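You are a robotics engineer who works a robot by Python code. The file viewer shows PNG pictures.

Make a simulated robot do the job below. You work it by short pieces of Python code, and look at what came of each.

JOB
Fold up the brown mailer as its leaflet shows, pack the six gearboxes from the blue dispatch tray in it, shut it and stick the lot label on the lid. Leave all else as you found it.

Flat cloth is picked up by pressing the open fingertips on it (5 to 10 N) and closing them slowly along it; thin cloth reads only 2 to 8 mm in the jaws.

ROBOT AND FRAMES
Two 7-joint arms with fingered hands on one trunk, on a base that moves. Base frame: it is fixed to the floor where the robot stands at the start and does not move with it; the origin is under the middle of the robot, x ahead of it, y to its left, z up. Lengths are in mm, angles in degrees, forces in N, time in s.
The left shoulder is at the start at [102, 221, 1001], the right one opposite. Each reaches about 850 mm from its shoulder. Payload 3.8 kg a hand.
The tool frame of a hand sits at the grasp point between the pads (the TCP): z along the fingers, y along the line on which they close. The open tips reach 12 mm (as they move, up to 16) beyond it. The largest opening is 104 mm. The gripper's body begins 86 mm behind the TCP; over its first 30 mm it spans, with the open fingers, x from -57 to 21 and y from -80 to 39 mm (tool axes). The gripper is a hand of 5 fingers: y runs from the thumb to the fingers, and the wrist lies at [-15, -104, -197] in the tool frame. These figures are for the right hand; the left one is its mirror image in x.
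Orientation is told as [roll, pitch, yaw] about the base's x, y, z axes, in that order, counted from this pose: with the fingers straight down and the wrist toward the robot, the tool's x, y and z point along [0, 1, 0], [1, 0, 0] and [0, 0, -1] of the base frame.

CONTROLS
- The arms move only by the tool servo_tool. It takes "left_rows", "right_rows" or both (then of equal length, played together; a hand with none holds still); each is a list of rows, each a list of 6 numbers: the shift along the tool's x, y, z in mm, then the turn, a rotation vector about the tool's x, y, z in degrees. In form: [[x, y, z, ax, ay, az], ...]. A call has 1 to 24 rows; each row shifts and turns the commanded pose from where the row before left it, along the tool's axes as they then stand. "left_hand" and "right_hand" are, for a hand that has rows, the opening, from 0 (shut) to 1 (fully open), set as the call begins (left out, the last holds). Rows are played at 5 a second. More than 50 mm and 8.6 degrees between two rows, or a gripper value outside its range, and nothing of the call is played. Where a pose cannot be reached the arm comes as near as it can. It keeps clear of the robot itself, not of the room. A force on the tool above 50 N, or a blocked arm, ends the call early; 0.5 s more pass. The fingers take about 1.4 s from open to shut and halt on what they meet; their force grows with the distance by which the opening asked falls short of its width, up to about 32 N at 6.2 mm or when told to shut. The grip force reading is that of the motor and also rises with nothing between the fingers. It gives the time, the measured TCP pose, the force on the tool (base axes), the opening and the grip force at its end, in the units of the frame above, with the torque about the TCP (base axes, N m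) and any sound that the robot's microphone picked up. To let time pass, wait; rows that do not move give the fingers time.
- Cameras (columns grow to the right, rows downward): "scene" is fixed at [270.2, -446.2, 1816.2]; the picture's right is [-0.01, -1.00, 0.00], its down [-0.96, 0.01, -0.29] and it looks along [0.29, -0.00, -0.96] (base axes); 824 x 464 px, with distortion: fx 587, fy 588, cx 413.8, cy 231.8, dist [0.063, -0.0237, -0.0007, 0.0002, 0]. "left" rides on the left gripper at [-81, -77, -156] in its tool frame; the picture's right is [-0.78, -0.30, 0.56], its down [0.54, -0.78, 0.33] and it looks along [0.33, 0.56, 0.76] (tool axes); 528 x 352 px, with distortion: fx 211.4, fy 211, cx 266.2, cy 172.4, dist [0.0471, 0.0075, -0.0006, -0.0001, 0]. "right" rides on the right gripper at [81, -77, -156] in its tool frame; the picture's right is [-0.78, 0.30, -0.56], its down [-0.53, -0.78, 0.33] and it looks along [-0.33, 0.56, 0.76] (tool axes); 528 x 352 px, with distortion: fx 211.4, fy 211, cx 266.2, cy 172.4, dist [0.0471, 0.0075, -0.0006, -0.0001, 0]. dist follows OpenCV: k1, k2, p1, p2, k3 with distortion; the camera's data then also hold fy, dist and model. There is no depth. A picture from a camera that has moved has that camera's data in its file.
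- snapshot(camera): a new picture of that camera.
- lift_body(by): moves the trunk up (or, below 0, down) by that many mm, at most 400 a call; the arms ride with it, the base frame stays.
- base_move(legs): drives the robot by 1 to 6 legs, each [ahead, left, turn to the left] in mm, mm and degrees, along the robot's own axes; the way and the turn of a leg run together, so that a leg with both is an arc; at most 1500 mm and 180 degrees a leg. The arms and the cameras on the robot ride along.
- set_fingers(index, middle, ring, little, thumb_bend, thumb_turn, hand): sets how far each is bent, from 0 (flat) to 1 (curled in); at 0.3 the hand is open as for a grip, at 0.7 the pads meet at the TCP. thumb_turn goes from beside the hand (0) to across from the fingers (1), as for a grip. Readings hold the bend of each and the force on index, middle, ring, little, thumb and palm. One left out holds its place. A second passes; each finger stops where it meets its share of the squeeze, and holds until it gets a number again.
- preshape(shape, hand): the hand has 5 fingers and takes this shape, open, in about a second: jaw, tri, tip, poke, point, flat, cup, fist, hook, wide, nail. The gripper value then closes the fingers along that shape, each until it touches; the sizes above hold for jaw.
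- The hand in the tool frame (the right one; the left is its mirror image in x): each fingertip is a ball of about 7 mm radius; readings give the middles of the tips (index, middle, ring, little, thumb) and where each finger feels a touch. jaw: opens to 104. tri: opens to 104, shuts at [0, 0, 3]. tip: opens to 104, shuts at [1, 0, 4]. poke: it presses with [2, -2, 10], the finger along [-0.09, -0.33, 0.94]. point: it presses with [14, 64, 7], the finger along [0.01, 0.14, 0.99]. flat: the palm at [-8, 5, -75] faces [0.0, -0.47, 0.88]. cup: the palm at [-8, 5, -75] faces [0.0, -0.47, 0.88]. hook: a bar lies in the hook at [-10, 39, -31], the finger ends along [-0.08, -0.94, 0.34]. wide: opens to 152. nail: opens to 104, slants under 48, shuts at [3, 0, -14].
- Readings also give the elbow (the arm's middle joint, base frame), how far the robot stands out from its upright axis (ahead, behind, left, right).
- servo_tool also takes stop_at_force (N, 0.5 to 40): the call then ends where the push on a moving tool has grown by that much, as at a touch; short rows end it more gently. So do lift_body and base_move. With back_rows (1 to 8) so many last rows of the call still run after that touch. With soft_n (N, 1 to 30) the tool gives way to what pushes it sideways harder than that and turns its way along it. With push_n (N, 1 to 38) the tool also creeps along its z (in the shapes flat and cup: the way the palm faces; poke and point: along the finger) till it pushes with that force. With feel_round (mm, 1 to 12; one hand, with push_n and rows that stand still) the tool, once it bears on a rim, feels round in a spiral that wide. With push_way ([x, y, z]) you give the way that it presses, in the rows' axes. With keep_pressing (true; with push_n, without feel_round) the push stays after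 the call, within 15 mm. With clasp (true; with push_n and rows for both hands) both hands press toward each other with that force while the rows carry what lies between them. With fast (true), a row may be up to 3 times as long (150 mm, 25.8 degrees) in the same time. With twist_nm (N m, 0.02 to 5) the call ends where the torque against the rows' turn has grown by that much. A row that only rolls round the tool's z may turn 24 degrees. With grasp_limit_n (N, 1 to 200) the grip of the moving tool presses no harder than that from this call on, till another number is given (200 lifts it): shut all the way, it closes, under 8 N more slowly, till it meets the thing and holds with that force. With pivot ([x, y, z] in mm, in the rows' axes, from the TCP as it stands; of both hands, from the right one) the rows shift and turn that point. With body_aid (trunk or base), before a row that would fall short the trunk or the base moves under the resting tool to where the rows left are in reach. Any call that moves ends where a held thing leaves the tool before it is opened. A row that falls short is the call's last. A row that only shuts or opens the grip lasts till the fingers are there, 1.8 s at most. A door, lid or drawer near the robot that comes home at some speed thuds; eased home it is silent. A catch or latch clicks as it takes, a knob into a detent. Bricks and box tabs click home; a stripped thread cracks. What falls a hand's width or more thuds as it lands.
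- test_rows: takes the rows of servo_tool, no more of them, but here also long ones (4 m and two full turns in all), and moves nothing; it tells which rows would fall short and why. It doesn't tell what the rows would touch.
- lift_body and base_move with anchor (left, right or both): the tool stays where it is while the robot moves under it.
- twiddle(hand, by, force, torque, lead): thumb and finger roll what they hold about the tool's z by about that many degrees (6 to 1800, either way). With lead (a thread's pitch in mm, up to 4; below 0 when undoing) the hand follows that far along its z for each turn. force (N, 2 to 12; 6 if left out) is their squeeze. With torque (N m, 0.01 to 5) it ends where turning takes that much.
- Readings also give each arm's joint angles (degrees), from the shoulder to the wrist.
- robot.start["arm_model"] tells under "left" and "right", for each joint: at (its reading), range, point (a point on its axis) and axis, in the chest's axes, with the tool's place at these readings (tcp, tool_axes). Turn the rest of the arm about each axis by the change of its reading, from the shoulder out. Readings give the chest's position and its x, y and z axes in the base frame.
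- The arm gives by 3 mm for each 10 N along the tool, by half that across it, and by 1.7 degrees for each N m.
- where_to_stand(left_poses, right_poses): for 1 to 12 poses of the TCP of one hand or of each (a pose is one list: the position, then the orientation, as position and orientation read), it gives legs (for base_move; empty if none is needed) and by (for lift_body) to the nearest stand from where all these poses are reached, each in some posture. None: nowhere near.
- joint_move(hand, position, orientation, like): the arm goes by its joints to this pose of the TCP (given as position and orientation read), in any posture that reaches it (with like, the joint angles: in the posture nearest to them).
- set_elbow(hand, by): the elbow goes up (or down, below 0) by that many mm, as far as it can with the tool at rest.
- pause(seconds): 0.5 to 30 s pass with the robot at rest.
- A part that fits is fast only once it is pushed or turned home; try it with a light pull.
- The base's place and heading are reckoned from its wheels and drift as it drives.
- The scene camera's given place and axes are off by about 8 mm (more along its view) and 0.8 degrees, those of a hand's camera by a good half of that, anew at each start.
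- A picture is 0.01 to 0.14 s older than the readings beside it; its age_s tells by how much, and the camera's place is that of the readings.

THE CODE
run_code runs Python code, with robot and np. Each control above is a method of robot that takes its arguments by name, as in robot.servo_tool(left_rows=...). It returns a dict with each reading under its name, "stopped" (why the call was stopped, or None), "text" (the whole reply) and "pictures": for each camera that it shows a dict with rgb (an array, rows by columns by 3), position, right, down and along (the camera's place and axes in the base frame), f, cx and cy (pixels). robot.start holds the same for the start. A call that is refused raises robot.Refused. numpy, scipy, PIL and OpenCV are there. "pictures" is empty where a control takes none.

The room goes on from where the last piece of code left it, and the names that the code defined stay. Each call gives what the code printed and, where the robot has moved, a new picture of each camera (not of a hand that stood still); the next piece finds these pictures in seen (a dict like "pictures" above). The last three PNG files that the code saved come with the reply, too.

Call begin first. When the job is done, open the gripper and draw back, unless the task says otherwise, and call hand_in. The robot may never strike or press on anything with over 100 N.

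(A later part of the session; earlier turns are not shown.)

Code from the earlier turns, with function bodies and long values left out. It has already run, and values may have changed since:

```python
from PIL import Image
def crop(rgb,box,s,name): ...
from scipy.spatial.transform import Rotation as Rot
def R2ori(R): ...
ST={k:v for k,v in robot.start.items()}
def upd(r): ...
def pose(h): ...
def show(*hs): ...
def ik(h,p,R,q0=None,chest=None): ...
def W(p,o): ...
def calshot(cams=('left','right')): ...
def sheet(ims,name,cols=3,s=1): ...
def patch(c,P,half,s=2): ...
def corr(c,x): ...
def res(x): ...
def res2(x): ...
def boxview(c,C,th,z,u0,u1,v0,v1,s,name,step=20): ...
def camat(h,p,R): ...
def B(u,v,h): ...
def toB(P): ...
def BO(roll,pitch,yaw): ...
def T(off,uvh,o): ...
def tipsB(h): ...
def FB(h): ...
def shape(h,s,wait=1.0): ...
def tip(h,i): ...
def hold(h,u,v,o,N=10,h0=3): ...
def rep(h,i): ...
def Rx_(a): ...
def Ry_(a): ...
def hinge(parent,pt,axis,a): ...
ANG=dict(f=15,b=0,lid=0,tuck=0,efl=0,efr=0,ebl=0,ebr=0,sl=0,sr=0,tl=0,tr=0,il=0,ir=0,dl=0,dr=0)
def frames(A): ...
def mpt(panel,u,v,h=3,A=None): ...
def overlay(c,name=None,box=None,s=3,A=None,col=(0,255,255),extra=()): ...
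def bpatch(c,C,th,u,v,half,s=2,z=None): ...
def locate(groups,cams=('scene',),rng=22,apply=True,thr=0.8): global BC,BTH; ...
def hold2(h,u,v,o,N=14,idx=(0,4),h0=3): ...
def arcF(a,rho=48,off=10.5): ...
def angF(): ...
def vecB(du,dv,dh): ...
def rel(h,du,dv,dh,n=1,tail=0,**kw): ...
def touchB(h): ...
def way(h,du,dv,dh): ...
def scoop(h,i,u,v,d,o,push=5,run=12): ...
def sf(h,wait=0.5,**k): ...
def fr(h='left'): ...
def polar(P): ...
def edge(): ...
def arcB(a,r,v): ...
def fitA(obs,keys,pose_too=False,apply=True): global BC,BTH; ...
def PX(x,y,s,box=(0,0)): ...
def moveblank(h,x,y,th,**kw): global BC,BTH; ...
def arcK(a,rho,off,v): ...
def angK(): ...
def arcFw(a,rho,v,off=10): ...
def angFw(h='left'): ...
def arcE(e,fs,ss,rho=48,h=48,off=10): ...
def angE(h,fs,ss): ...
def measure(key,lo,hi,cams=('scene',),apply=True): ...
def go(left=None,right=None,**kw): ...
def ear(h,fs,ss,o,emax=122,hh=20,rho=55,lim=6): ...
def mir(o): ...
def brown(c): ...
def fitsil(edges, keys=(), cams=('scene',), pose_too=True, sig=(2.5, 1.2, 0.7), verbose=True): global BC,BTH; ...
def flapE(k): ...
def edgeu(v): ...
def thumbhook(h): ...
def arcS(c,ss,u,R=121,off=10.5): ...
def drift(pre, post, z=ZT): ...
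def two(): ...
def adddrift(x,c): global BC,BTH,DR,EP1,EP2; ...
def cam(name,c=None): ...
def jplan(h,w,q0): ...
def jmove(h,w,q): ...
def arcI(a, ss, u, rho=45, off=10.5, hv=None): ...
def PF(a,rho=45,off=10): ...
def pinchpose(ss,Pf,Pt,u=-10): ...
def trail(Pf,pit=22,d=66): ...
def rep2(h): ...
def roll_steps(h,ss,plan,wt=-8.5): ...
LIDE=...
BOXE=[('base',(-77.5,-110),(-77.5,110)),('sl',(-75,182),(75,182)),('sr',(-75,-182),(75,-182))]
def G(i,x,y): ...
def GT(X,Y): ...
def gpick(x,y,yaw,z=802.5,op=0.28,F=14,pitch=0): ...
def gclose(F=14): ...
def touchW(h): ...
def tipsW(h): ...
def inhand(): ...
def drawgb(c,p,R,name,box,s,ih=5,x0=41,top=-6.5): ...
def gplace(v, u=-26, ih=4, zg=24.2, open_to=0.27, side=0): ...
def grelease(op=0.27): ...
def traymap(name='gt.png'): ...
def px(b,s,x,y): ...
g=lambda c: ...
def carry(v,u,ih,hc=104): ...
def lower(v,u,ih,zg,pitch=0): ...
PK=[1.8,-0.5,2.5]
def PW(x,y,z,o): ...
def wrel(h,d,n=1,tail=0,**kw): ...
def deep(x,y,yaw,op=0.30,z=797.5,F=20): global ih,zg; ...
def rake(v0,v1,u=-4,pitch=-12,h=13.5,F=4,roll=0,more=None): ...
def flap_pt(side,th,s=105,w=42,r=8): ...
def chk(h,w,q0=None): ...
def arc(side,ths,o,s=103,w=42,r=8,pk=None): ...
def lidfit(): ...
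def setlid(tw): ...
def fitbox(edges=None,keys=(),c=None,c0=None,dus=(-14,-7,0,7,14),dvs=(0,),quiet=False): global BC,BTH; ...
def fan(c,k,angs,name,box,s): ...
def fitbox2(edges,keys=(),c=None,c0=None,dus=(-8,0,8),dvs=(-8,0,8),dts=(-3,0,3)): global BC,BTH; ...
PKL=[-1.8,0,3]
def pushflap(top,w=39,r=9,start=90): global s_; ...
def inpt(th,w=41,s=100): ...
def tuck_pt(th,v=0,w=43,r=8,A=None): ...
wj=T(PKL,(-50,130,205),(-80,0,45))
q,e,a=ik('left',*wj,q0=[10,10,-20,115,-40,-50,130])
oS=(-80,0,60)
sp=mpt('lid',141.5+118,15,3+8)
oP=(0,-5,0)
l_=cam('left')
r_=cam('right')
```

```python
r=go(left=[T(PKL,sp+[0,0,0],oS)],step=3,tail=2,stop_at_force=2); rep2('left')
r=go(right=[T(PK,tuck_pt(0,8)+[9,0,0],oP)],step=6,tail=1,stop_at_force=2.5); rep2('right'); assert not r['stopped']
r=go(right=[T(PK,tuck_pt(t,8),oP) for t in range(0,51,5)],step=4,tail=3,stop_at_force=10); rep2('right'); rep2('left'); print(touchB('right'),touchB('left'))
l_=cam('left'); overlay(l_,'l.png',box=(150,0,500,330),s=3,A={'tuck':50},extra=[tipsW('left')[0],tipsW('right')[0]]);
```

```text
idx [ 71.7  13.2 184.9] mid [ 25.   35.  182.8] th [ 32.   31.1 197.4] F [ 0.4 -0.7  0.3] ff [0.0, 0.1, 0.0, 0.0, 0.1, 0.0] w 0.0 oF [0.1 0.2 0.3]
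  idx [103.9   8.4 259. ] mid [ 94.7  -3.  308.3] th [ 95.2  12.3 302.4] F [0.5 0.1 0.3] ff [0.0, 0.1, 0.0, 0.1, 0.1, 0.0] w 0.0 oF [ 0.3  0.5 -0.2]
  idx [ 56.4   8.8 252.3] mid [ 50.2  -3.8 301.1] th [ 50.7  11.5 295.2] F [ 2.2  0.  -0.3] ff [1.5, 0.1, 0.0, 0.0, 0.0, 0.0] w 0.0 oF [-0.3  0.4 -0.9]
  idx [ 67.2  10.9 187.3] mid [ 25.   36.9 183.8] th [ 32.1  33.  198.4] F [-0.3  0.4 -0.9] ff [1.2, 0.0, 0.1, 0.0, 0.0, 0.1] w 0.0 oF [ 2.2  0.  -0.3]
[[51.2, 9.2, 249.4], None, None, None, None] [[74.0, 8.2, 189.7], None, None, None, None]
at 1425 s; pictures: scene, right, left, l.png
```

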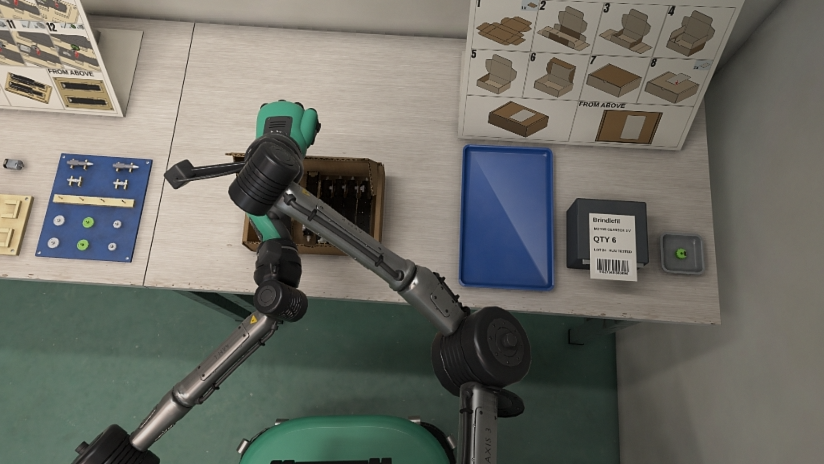

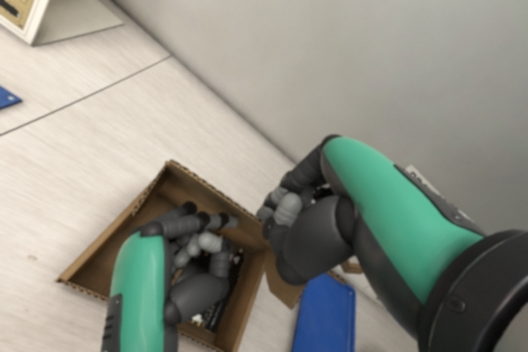

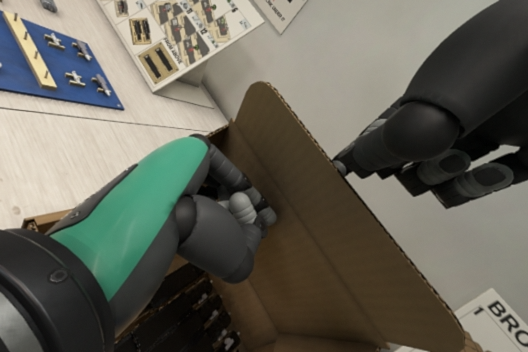

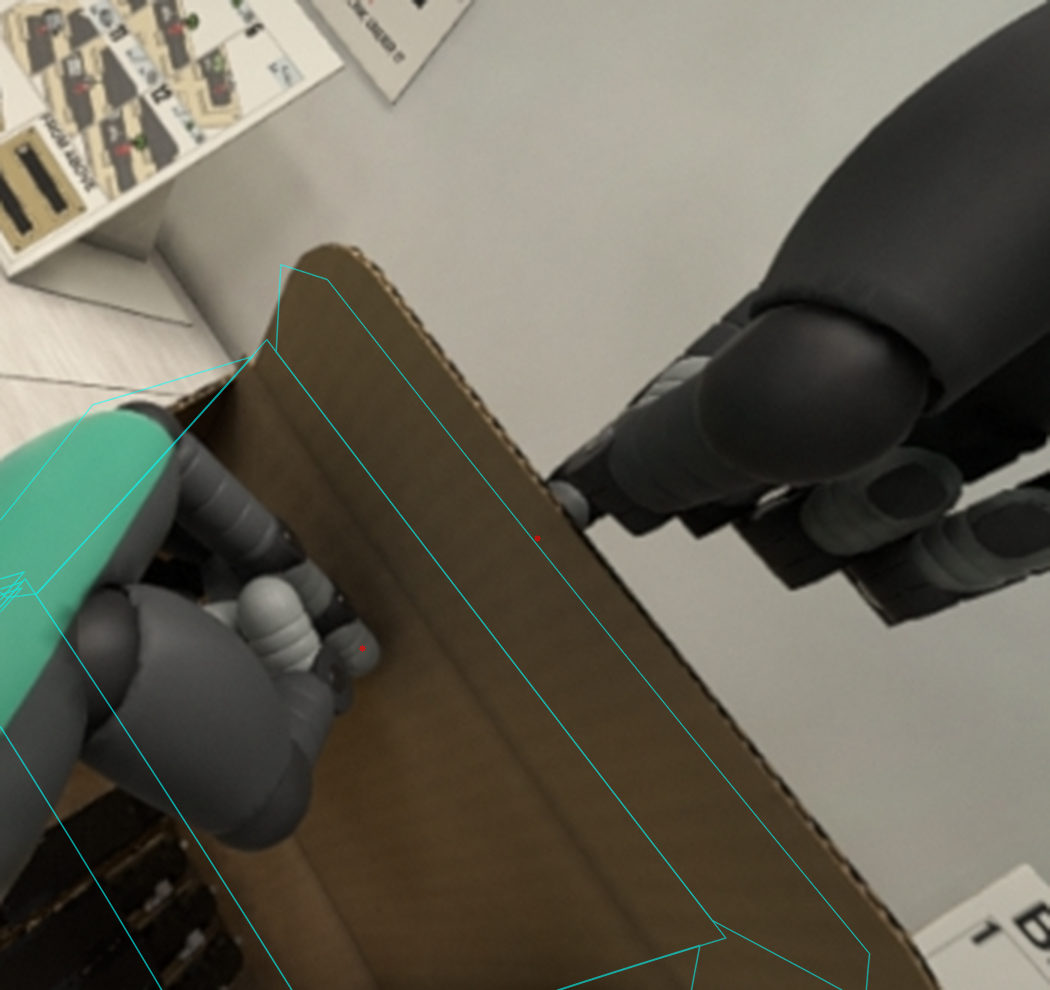

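```python
s_=cam('scene'); r_=cam('right'); l_=cam('left')
crop(g(s_),(200,100,420,300),5,'sc.png'); crop(g(r_),(30,130,330,352),4,'r.png')
upd(robot.pause(seconds=2)); print(FB('left'),FB('right'),ST['left_finger forces'],ST['right_finger forces'])
```

```text
[-1.7  0.9 -1.9] [ 1.6 -0.5  0.8] [2.4, 0.0, 0.0, 0.0, 0.0, 0.1] [2.1, 0.1, 0.0, 0.0, 0.0, 0.1]
at 1427 s; pictures: scene, sc.png, r.png
```

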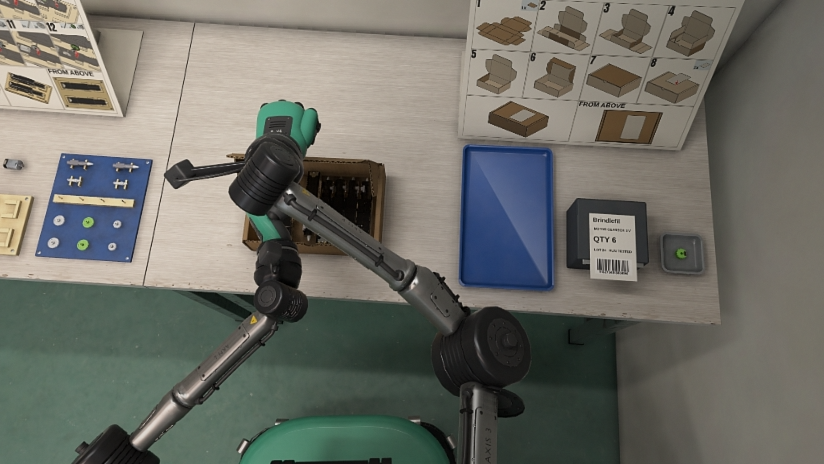

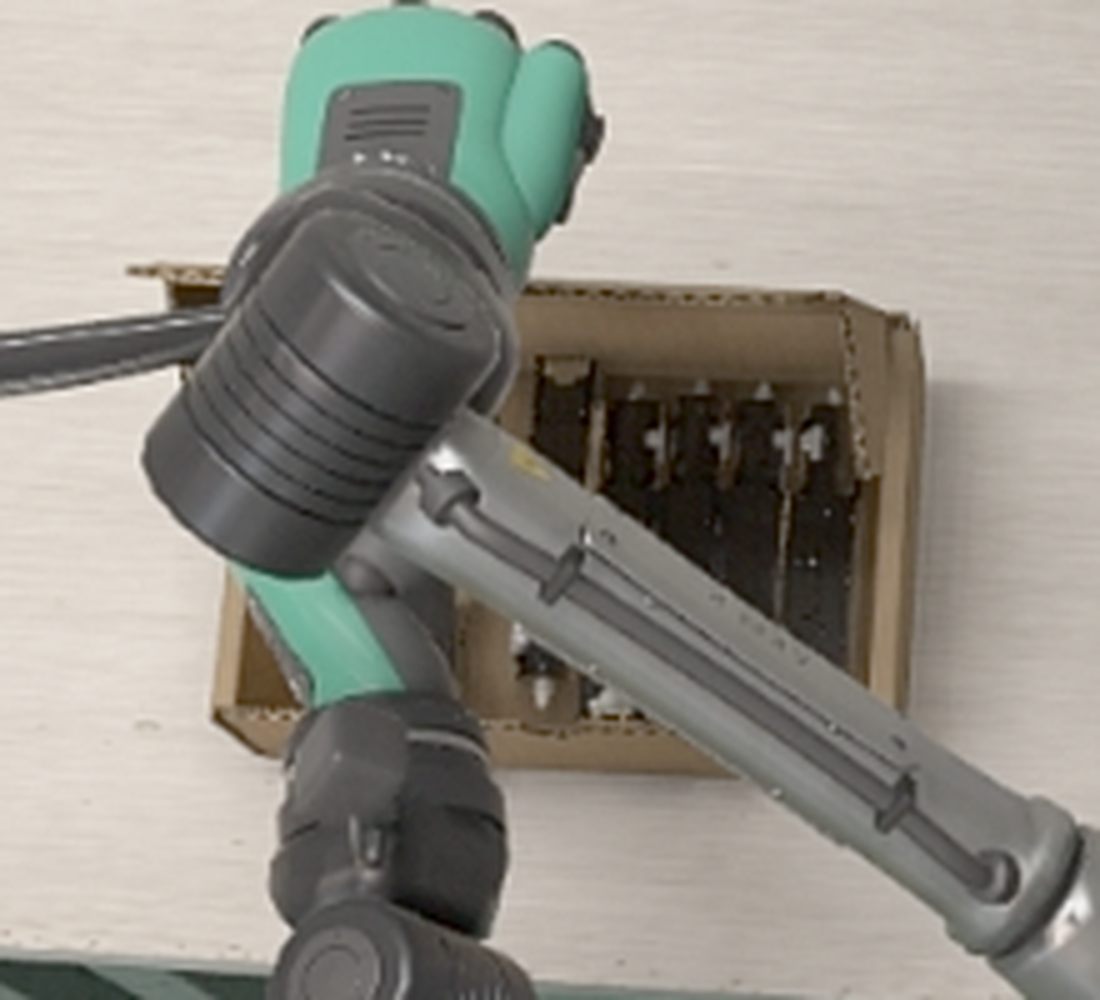

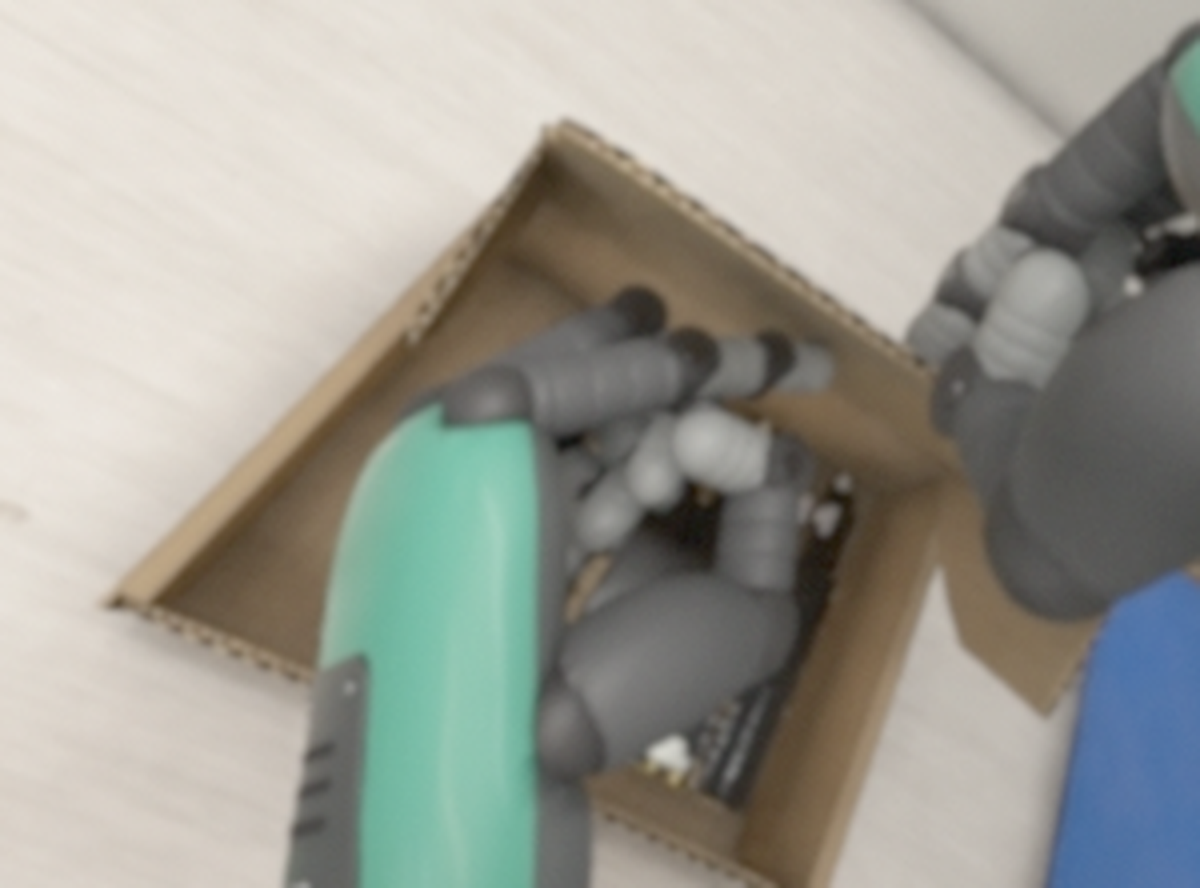

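```python
p,R=pose('right')
r=go(right=[(p+vecB(40,0,10),R),(p+vecB(95,0,20),R),(p+vecB(100,0,70),R)],step=10,tail=1,sync=True); rep2('right')
p,R=pose('left')
r=go(left=[(p+vecB(-50,20,0),R),T(PKL,(-30,120,200),(-75,0,40)),T(PKL,(0,220,220),(-55,0,10))],step=18,astep=5,tail=1,sync=True); show('left')
r=go(right=[W([640,-400,1110],[0,-5,10]),W([600,-520,1080],[0,0,20])],step=25,astep=5,tail=1); show('right')
s_=fitbox2(BOXE+LIDE[4:],keys=('lid',),c0=(616,-273,-1.5),dus=(-6,0,6),dvs=(-5,5),dts=(-1.5,1.5))
overlay(s_,'sc.png',box=(200,80,420,280),s=5);
```

```text
idx [156.9   6.7 322. ] mid [148.3  -4.9 371.3] th [148.8  10.4 365.4] F [ 0.8 -0.5  0.8] ff [0.1, 0.0, 0.0, 0.0, 0.0, 0.0] w 0.0 oF [ 0.1 -0.   0.2]
left p [564.9 -49.8 997.4] o [-55.2  -0.1  11.8] F [-0.2  0.   0.3] w 0.0 ff [0.1, 0.0, 0.0, 0.1, 0.0, 0.0] q [60, 78, -65, 111, 88, -20, 58]
right p [ 598.6 -519.8 1081. ] o [-0.2 -0.1 20.1] F [ 0.5 -0.4 -0.3] w 0.0 ff [0.0, 0.1, 0.1, 0.1, 0.0, 0.0] q [65, 46, -30, 95, 62, -89, 8]
box [ 619.6 -271.3  782.6] -3.87 0.231 {'lid': 3.1}
at 1438 s; pictures: scene, right, left, sc.png
```

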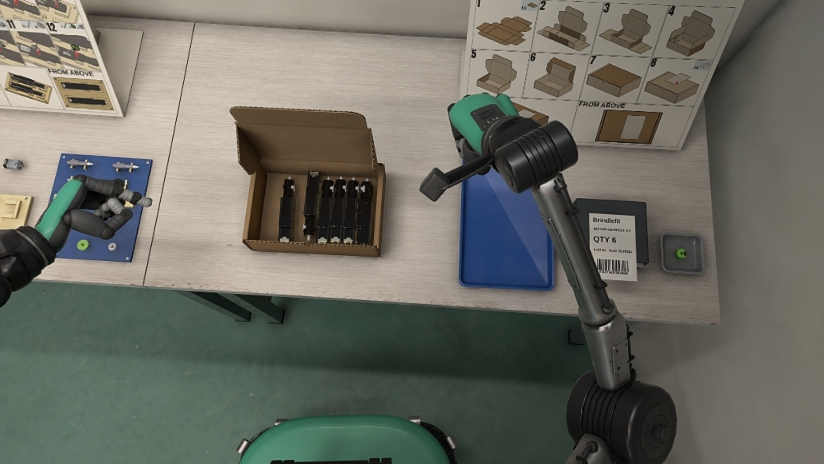

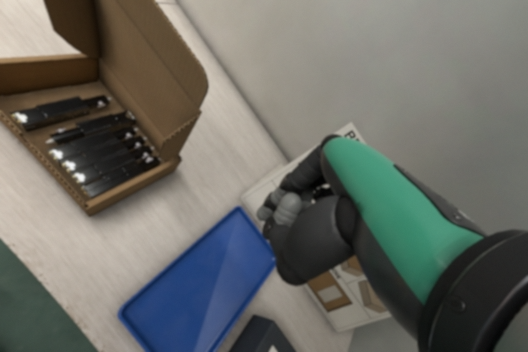

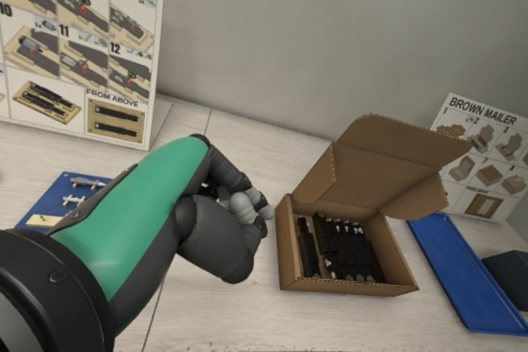

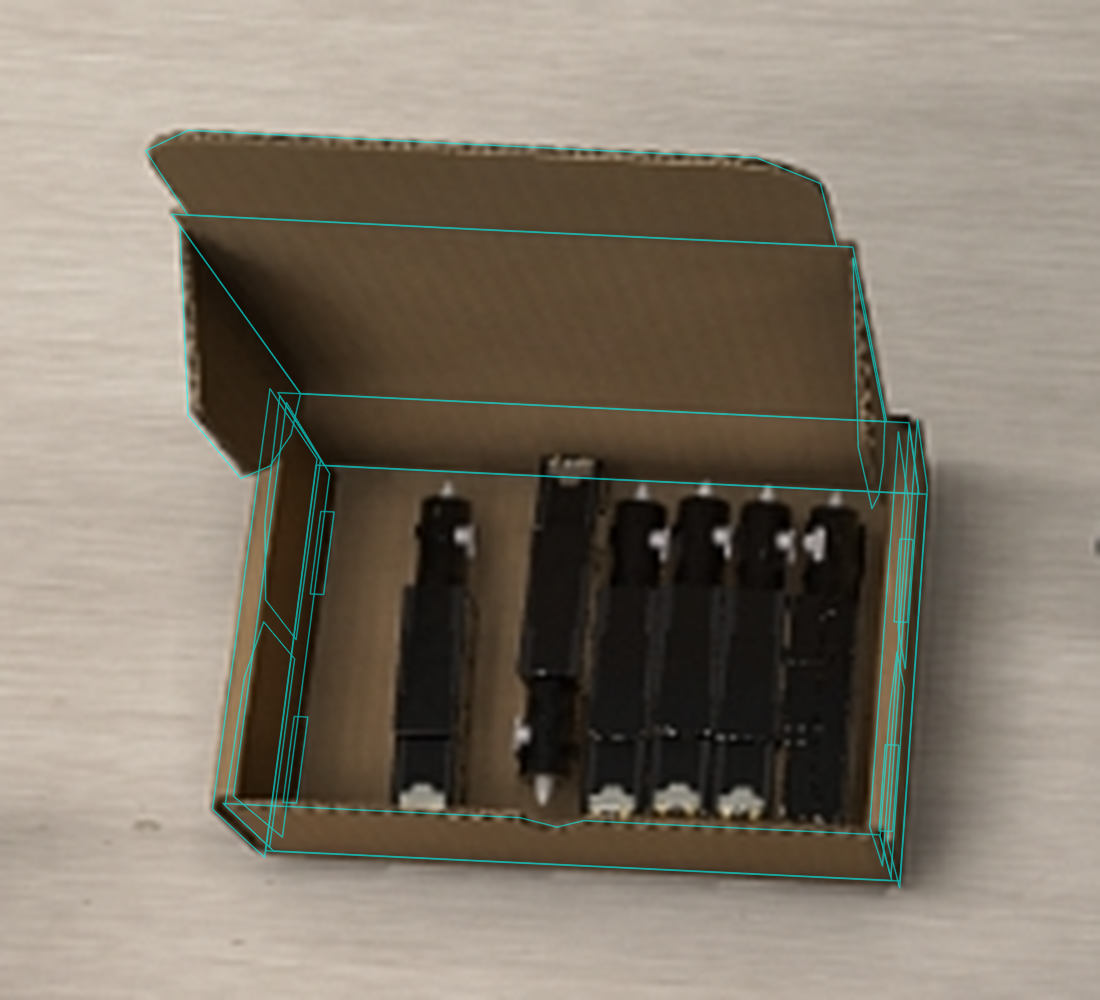

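```python
ANG['lid']=4.0; ANG['dr']=84
r=go(left=[W([540,-40,1090],[-10,0,-15])],step=25,astep=7,tail=1); show('left')
shape('left','jaw',0.5)
ut=mpt('tuck',350,70,1.5)[0]; up=mpt('tuck',299,70,1.5)[0]; print(ut,up)
r=go(left=[T([0,0,0],(20,60,315),(0,0,-8)),T([0,0,0],(ut,-74,300),(0,0,-6))],left_hand=0.36,grasp_limit_n=200,step=25,astep=5,tail=2); show('left')
o=(75,0,0)
r=go(right=[T(PK,(0,-225,220),(40,0,15)),T(PK,(30,-170,175),o)],step=20,astep=6,tail=2); show('right')
r=go(left=[T([0,0,0],(ut,-74,280),(0,0,-6)),T([0,0,0],(up,-74,226),(0,0,-6))],step=6,stop_at_force=2.5,tail=2); show('left'); print(tipsB('left'))
l_=cam('left'); overlay(l_,'l.png',box=(200,100,500,352),s=3.5,extra=[tipsW('right')[0]]);
```

```text
left p [ 540.   -40.6 1088.3] o [-10.2   0.3 -14.8] F [-0.4  0.7 -0.1] w 0.0 ff [0.0, 0.0, 0.0, 0.0, 0.0, 0.0] q [83, 66, -60, 109, 82, -72, 31]
left jaw [[-5.6, 54.2, 3.5], [10.8, 59.2, 4.0], [27.9, 58.3, 0.1], [42.4, 53.6, -17.6], [0.3, -59.9, 1.1]]
65.73981194820689 68.40894571659703
left p [ 679.5 -349.6 1078.3] o [ 0.   0.  -9.8] F [-0.2  0.3  0.8] w 39.4 ff [0.1, 0.1, 0.0, 0.0, 0.0, 0.0] q [100, -5, -78, 44, 61, -73, 41]
right p [ 636.3 -446.1  953.3] o [75.1  0.2 -3.8] F [ 0.3 -0.2  0.3] w 0.0 ff [0.0, 0.0, 0.1, 0.0, 0.0, 0.0] q [30, 27, -5, 76, 94, -54, 13]
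left p [ 683.3 -351.1 1005.2] o [-0.1  0.1 -9.7] F [-0.4  0.2 -0.6] w 39.4 ff [0.0, 0.0, 0.0, 0.1, 0.1, 0.0] q [96, -3, -86, 47, 62, -65, 46]
[[ 95.1 -84.  222.3]
 [ 96.1 -67.8 221.9]
 [ 98.2 -50.8 225.4]
 [101.7 -35.5 237. ]
 [ 42.3 -73.5 223.1]]
at 1455 s; pictures: scene, right, left, l.png
```

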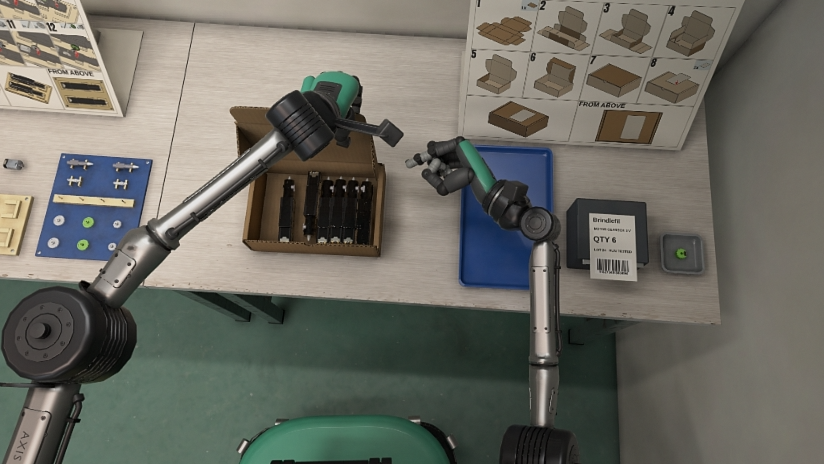

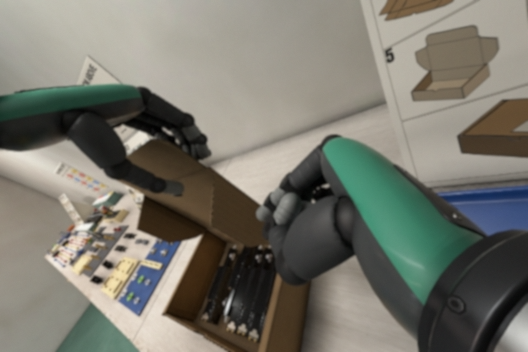

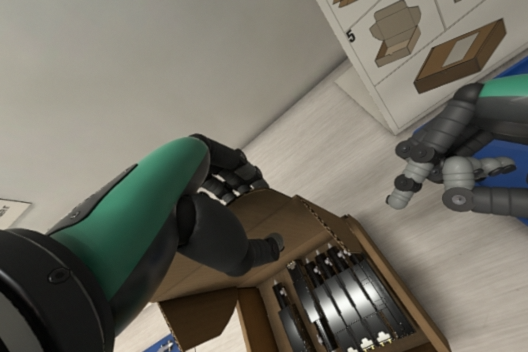

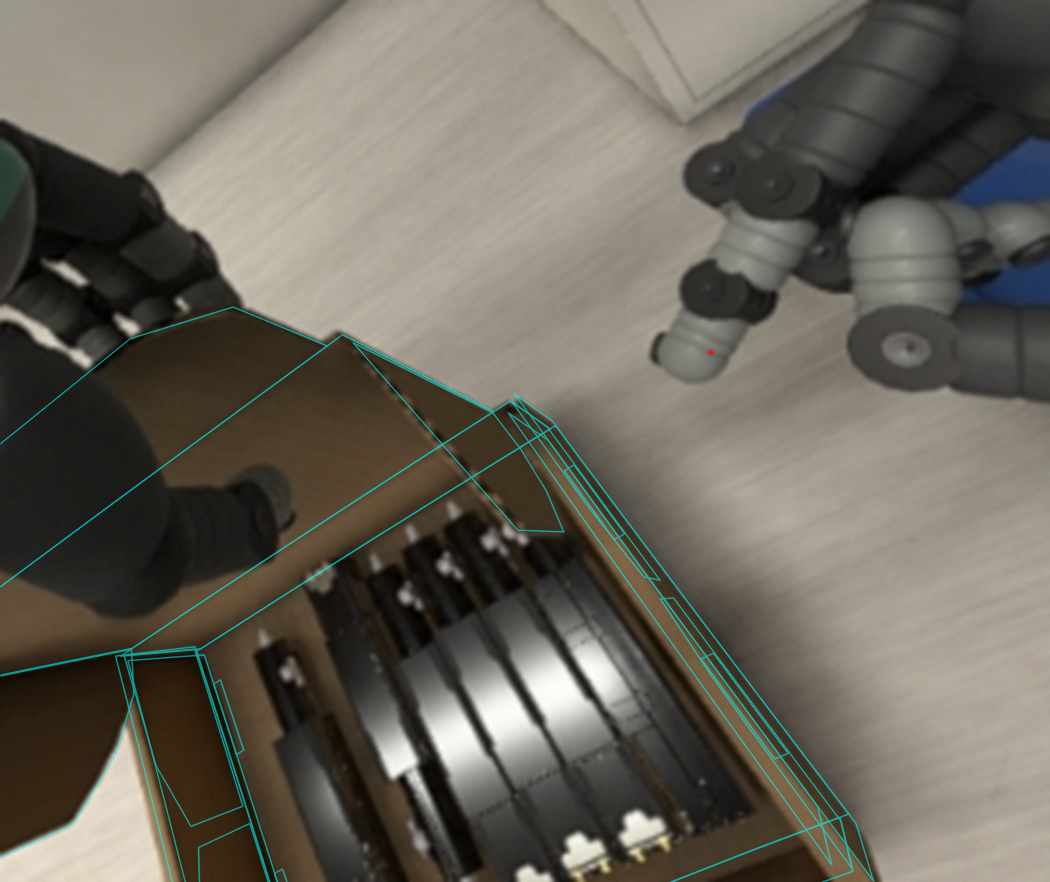

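```python
upd(robot.servo_tool(left_rows=[[0]*6]*9,left_hand=0.0,grasp_limit_n=16)); print(touchB('left'))
def pushR(top):
    global s_
    r=go(right=arc(-1,list(range(65,top-2,5))+[top],o,w=39,r=10),step=4,stop_at_force=9,tail=3); rep2('right'); print(touchB('right'))
    l1=cam('left')
    r=go(right=arc(-1,range(120,59,-10),o,w=42,r=12),step=6,tail=3); rep2('right')
    l2=cam('left'); s_=fitbox2(BOXE+LIDE[4:5]+LIDE[5:6],keys=('lid',),dus=(-4,4),dvs=(-4,4),dts=(-1,2)); ANG['lid']+=0.9
    Image.fromarray(np.hstack([fan(c,'dr',range(70,141,10),None,(270,170,400,300),5) for c in(l1,l2)])).save('l.png')
    ANG['lid']-=0.9; overlay(s_,'sc.png',box=(330,110,410,200),s=9,A={'dr':90}); ANG['lid']+=0.9
pushR(126)
```

```text
[[67.2, -81.5, 221.9], [69.2, -65.8, 221.3], [68.0, -47.9, 224.2], None, [64.7, -74.9, 223.1]]
  idx [ 32.2 -89.4 170.5] mid [  28.8 -141.1  171.9] th [  28.8 -131.3  185.2] F [-2.1 -1.6 -0.6] ff [2.1, 0.0, 0.0, 0.0, 0.0, 0.2] w 0.0 oF [ 1.8  0.9 -0.1]
[[35.8, -81.0, 170.8], None, None, None, None]
  idx [  43.  -134.4  170.3] mid [  39.5 -186.1  171.6] th [  39.5 -176.4  184.9] F [-0.3 -0.9 -1. ] ff [0.0, 0.0, 0.0, 0.1, 0.1, 0.1] w 0.0 oF [-0.5 -0.7 -0.7]
box [ 619.7 -270.6  782.6] -3.92 0.181 {'lid': 3.5}
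at 1468 s; pictures: scene, right, left, l.png, sc.png
```

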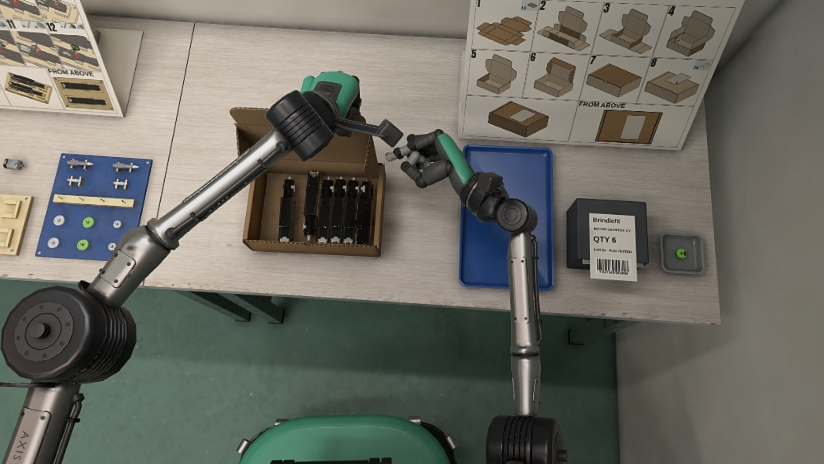

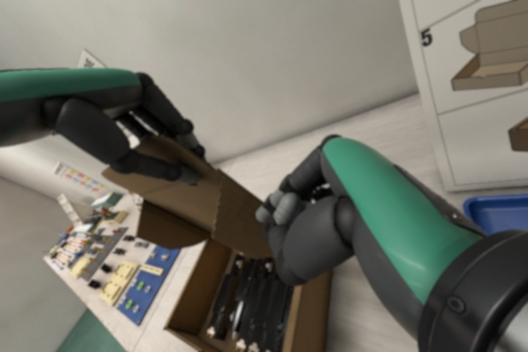

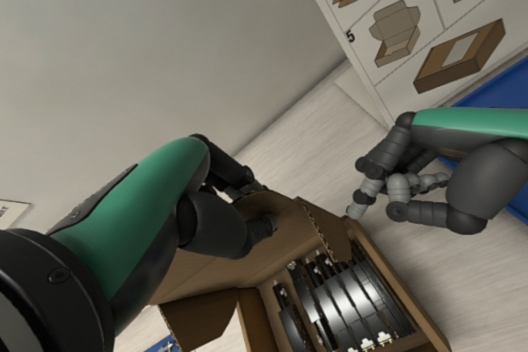

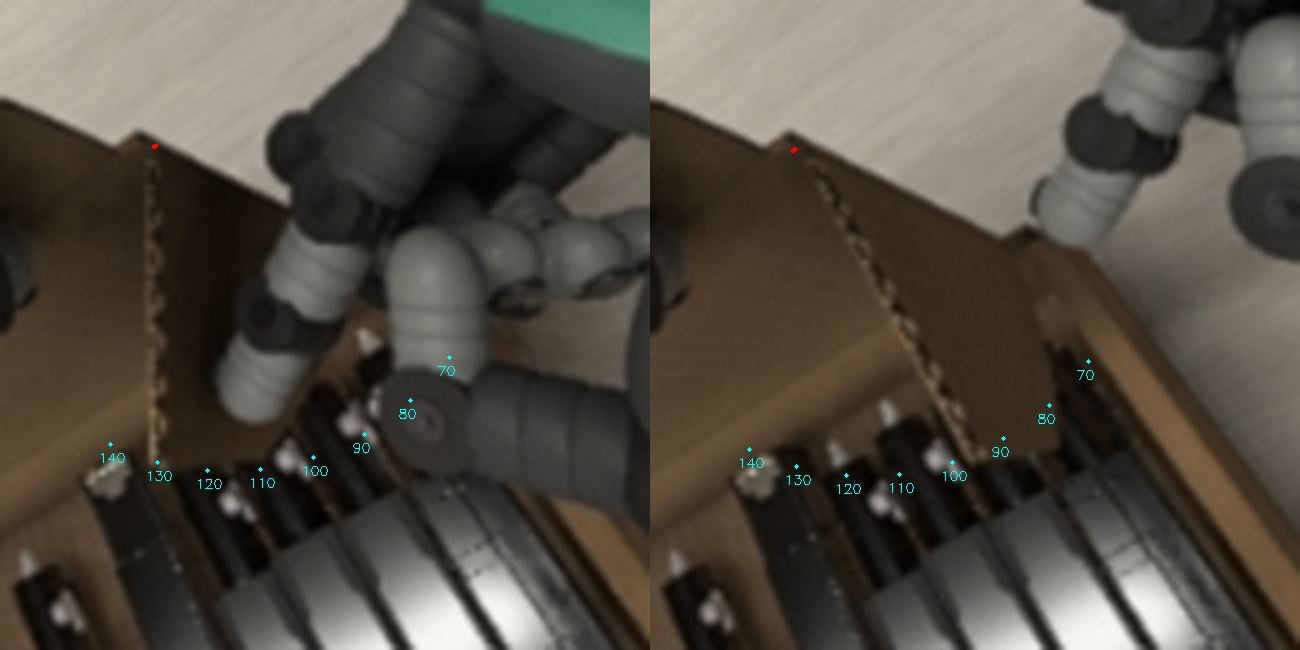

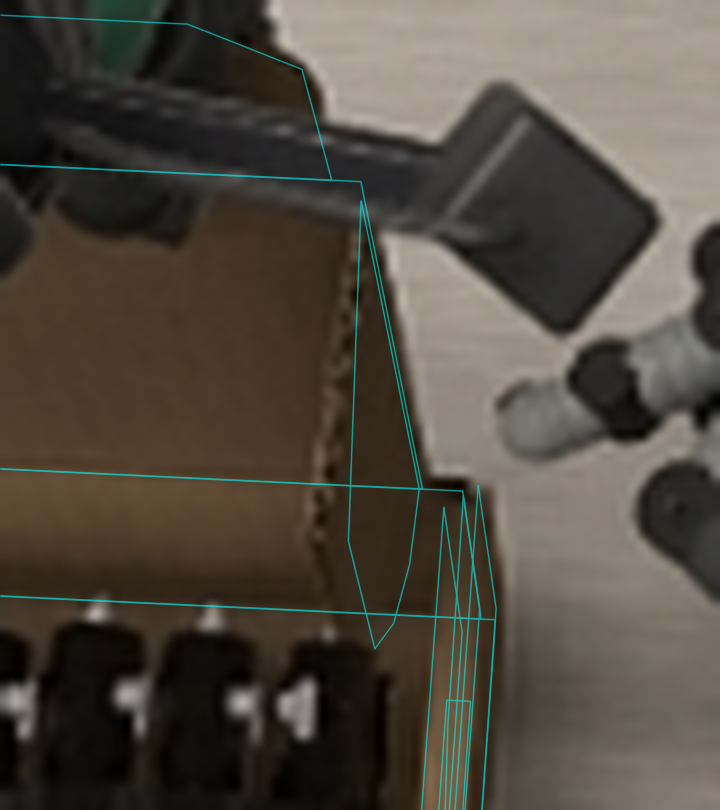

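```python
oF=(0,-60,0)
ws=[T(PK,(10,-175,170),(60,-10,0)),T(PK,(-30,-150,160),(25,-45,0)),T(PK,(-25,-78,148),oF),T(PK,inpt(96,43,80)+[0,12,0],oF)]
print(inpt(96,43,80),inpt(80,43,80))
r=go(right=ws,step=12,astep=6,stop_at_force=3,tail=2); show('right'); rep2('right'); assert not r['stopped']
r=go(right=[T(PK,inpt(t,43,80),oF) for t in(96,88,81)],step=2.5,stop_at_force=5,tail=3); rep2('right'); print(touchB('right'))
l1=cam('left')
r=go(right=[T(PK,inpt(96,43,80)+[0,12,0],oF)],step=6,tail=3)
l2=cam('left')
Image.fromarray(np.hstack([fan(c,'dr',range(70,141,10),None,(270,170,400,300),5) for c in(l1,l2)])).save('l.png')
```

```text
[ 30.2 -90.6 144.9] [  28.  -102.6  144.7]
right p [ 642.3 -350.8  927.8] o [ -0.1 -60.   -3.8] F [-0.4 -0.8  0.2] w 0.0 ff [0.0, 0.1, 0.3, 0.0, 0.0, 0.0] q [72, 34, -104, 97, 142, 78, -64]
  idx [ 30.9 -75.9 146.9] mid [-14.5 -87.9 168.9] th [ -9.3 -72.6 165.9] F [-0.3 -0.8  0.2] ff [0.0, 0.1, 0.3, 0.0, 0.0, 0.0] w 0.0 oF [ 0.7  0.4 -0.2]
  idx [  29.6 -100.   146.8] mid [ -15.7 -111.9  168.8] th [-10.5 -96.6 165.8] F [-0.4  2.   0.2] ff [0.1, 0.6, 0.0, 0.0, 0.1, 0.1] w 0.0 oF [ 1.5  1.3 -0.7]
[None, [21.3, -121.8, 190.2], None, None, None]
at 1484 s; pictures: scene, right, l.png
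```

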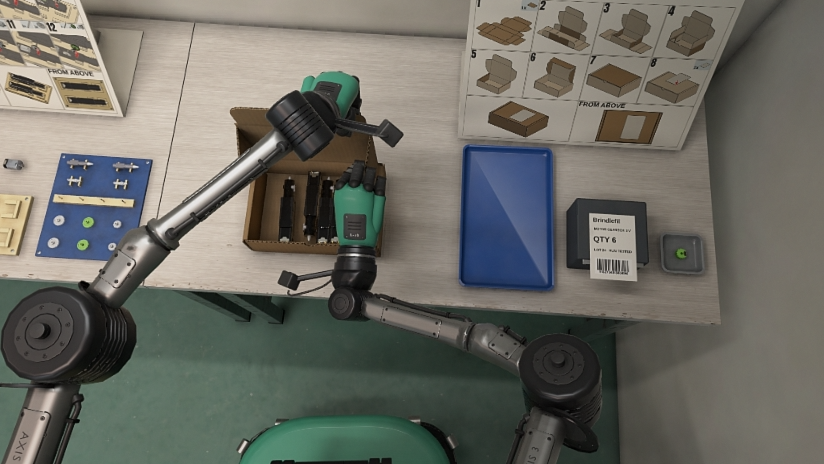

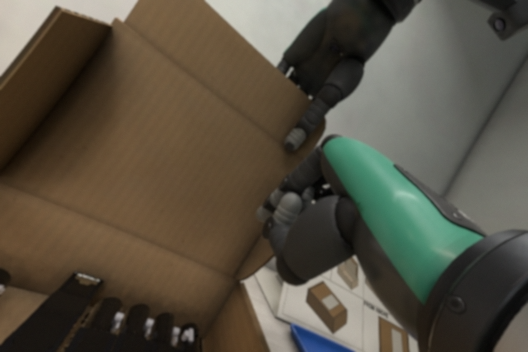

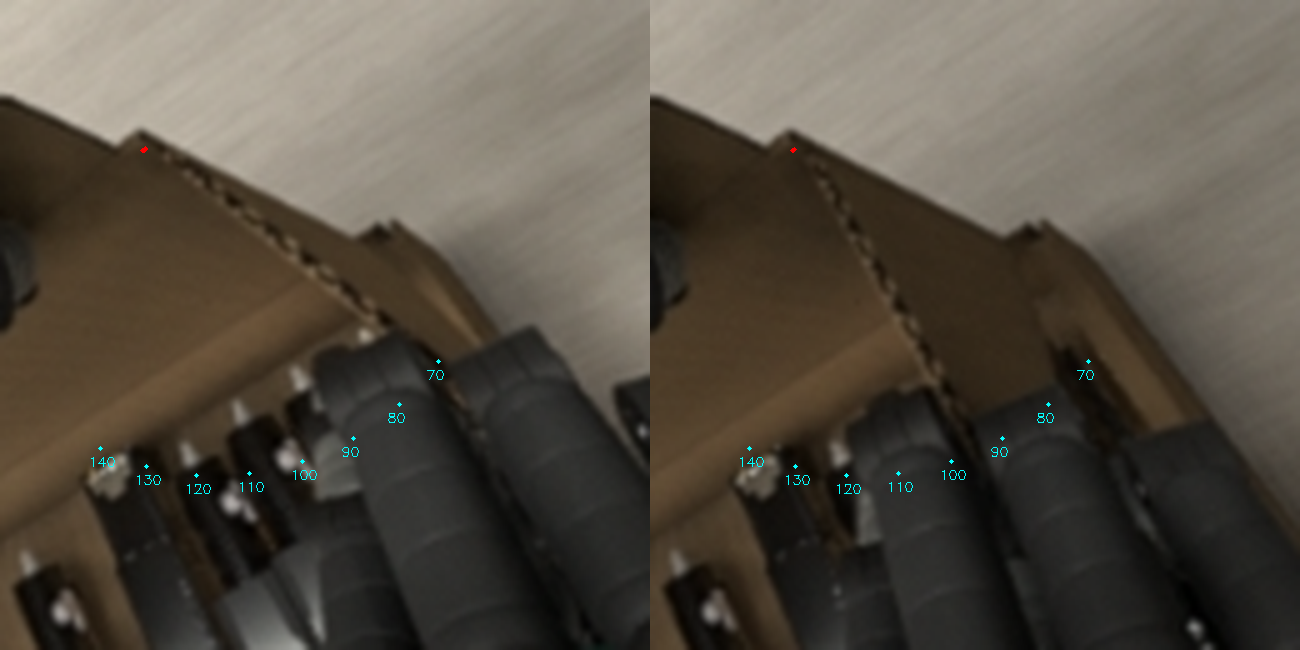

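```python
p,R=pose('right')
r=go(right=[(p+vecB(0,-4,0),R),(p+vecB(-60,-4,0),R)],step=6,tail=2,sync=True); rep2('right')
l2=cam('left'); s_=fitbox2(BOXE+LIDE[4:6],keys=('lid',),dus=(-4,4),dvs=(-4,4),dts=(-1,1)); ANG['lid']+=.9
fan(l2,'dr',range(70,141,10),'l.png',(270,170,400,300),6)
ANG['lid']-=0.9; overlay(s_,'sc.png',box=(330,110,410,200),s=9,A={'dr':90}); ANG['lid']+=0.9
```

```text
idx [-29.8 -81.3 145.5] mid [-75.  -93.1 167. ] th [-69.9 -78.  164.5] F [-0.1  0.6  0.2] ff [0.0, 0.1, 0.0, 0.1, 0.0, 0.0] w 0.0 oF [-0.   1.5  0.9]
box [ 619.6 -271.1  782.6] -3.71 0.16 {'lid': 3.4}
at 1487 s; pictures: scene, right, l.png, sc.png
```

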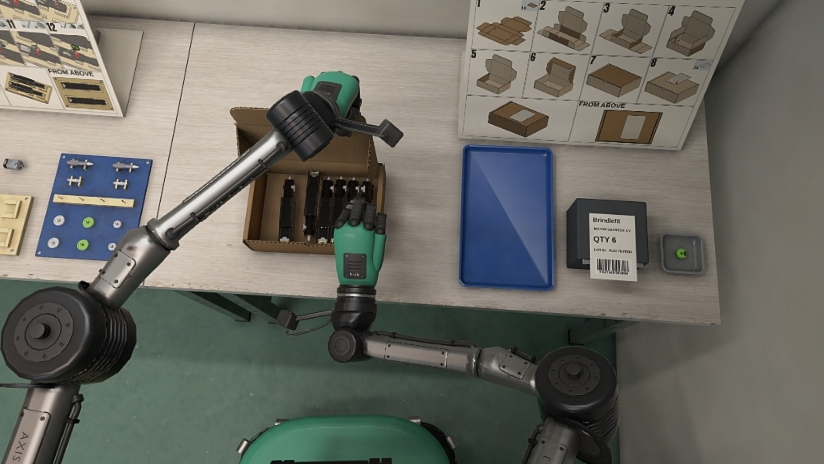

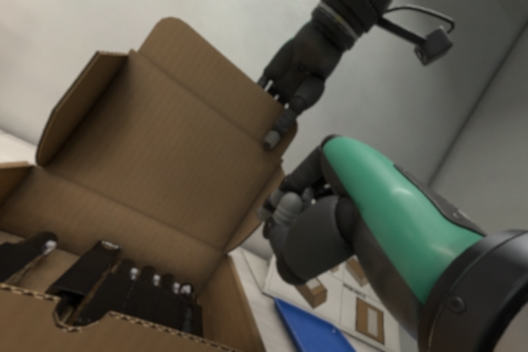

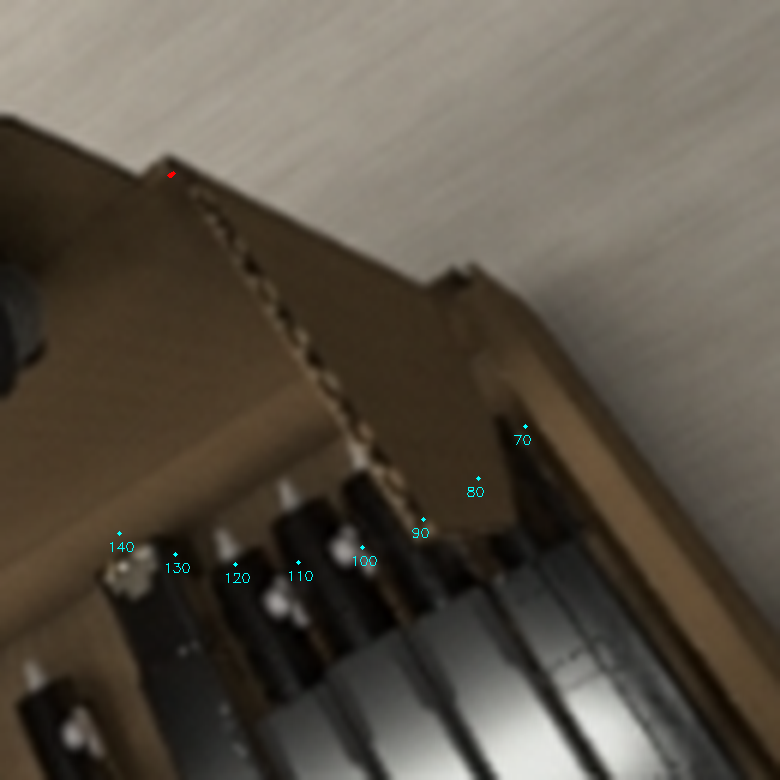

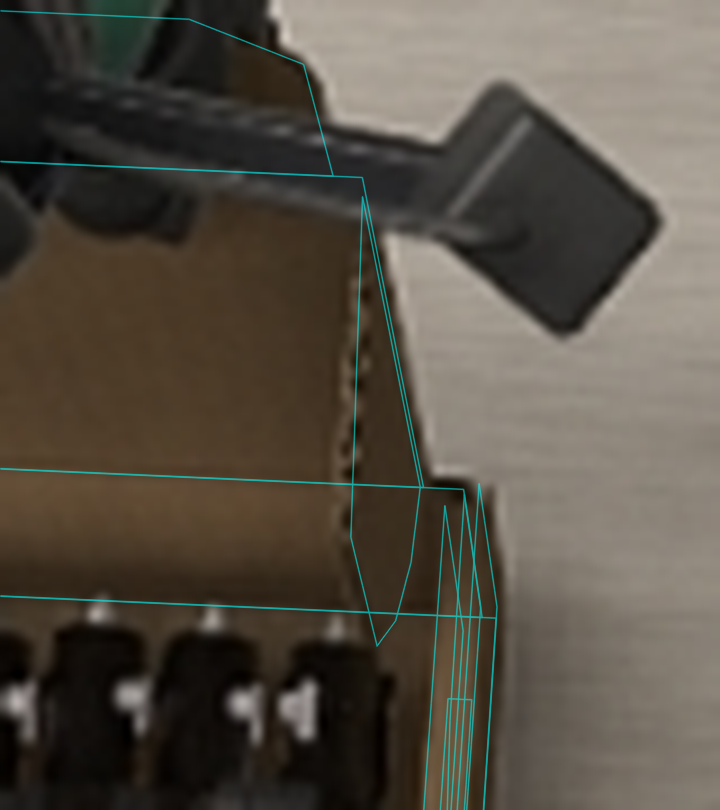

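```python
ANG['dr']=91
r=go(right=[T(PK,(-60,-180,190),(0,-45,5)),W([540,-520,1010],[0,-10,25])],step=20,astep=6,tail=1); show('right')
upd(robot.servo_tool(left_rows=[[0]*6]*6,left_hand=0.3,grasp_limit_n=200))
p,R=pose('left')
r=go(left=[(p+[-2,0,85],R)],step=12,sync=True,tail=1); assert not r['stopped']
print(ST['right_joint angles'])
wj=W([540,-520,1010],[0,-10,25]); q=jplan('right',wj,[45,45,-30,105,70,-70,10])
s_=fitbox2(BOXE+LIDE[4:6],keys=('lid',),dus=(-3,3),dvs=(-3,3),dts=(0,)); ANG['lid']+=.9
def lidR(phi,yaw=0):
    # hand turned about the box's v axis; phi<0 leans the fingers toward +u
    return Rot.from_rotvec(np.radians(phi)*np.array(vecB(0,1,0))).as_matrix()@BO(0,0,yaw)
print(R2ori(lidR(-30)))
TK=[0,0,3.5]
def tuckway(th,lead,w=45,v=0,yaw=-6):
    return T(TK,mpt('tuck',291+w,v,1.5,{**ANG,'tuck':th}),lidR(-(th+ANG['lid']-1+lead),yaw))
for th,ld in((0,0),(0,12),(30,12),(60,0),(100,-25)): w_=tuckway(th,ld); print(th,toB(w_[0]),end=' '); chk('left',w_)
```

```text
TXT: right hand out of reach, approached as far as the arm can: row 8 (row 8: joint 5 at its end (1 is at the shoulder); short by 10.0 mm and 5.0 degrees)
  off target right [  3.4  60.1 -33.7] 36.7
right p [ 543.4 -459.9  976.3] o [ -0.9 -40.9   5.3] F [-1.1  0.2 -1.1] w 0.0 ff [0.0, 0.1, 0.0, 0.1, 0.0, 0.0] q [118, 66, -140, 132, 163, 59, -65]
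[118.1, 66.0, -140.3, 132.0, 163.5, 58.7, -65.4]
[ 34.1  64.1 -18.5 115.9  67.2 -63.8   8.6] 0.0
   [ 544.6 -459.8  976.9] [ -1.1 -41.    5.3] elbow [ 192.1 -738.7 1217.1]
   [ 536.1 -329.6 1043.7] [ 15.5 -50.2  21. ] elbow [ 203.  -734.6 1187.6]
   [ 501.1 -272.9 1079.9] [ 15.6 -52.   41.4] elbow [ 203.8 -732.4 1156.6]
   [ 493.3 -287.5 1072.5] [  8.7 -43.1  54.3] elbow [ 194.3 -732.4 1126.6]
   [ 520.4 -370.8 1040.5] [  4.4 -27.1  48.2] elbow [ 175.  -734.4 1100.3]
   [ 540. -520. 1010.] [  0. -10.  25.] elbow [ 146.9 -738.  1080.1]
box [ 619.4 -271.1  782.6] -3.67 0.151 {'lid': 2.6}
[  0.  -30.   -3.7]
0 [ 67.9  -0.  265.3] left [ 97.  12. -83.  63.  61. -68.  45.] 0.0 0.0 elbow [ 352.1   -6.1 1197.5]
0 [ 67.1  -0.  265.2] left [ 95.  18. -85.  78.  46. -64.  58.] 0.0 0.0 elbow [ 347.1   26.  1185.1]
30 [ 43.3  -0.  257.3] left [ 83.  27. -88.  99.  -4. -65.  84.] 0.0 0.0 elbow [ 327.2   69.1 1125. ]
60 [ 27.   -0.  239.2] left [  85.   26. -105.   99.  -29.  -74.  106.] 0.0 0.0 elbow [ 329.8   63.2 1126.5]
100 [ 22.7  -0.  207.8] left [  79.   20. -113.   87.  -49.  -84.  119.] 0.0 0.0 elbow [ 329.    35.3 1092.5]
at 1494 s; pictures: scene, right, left
```

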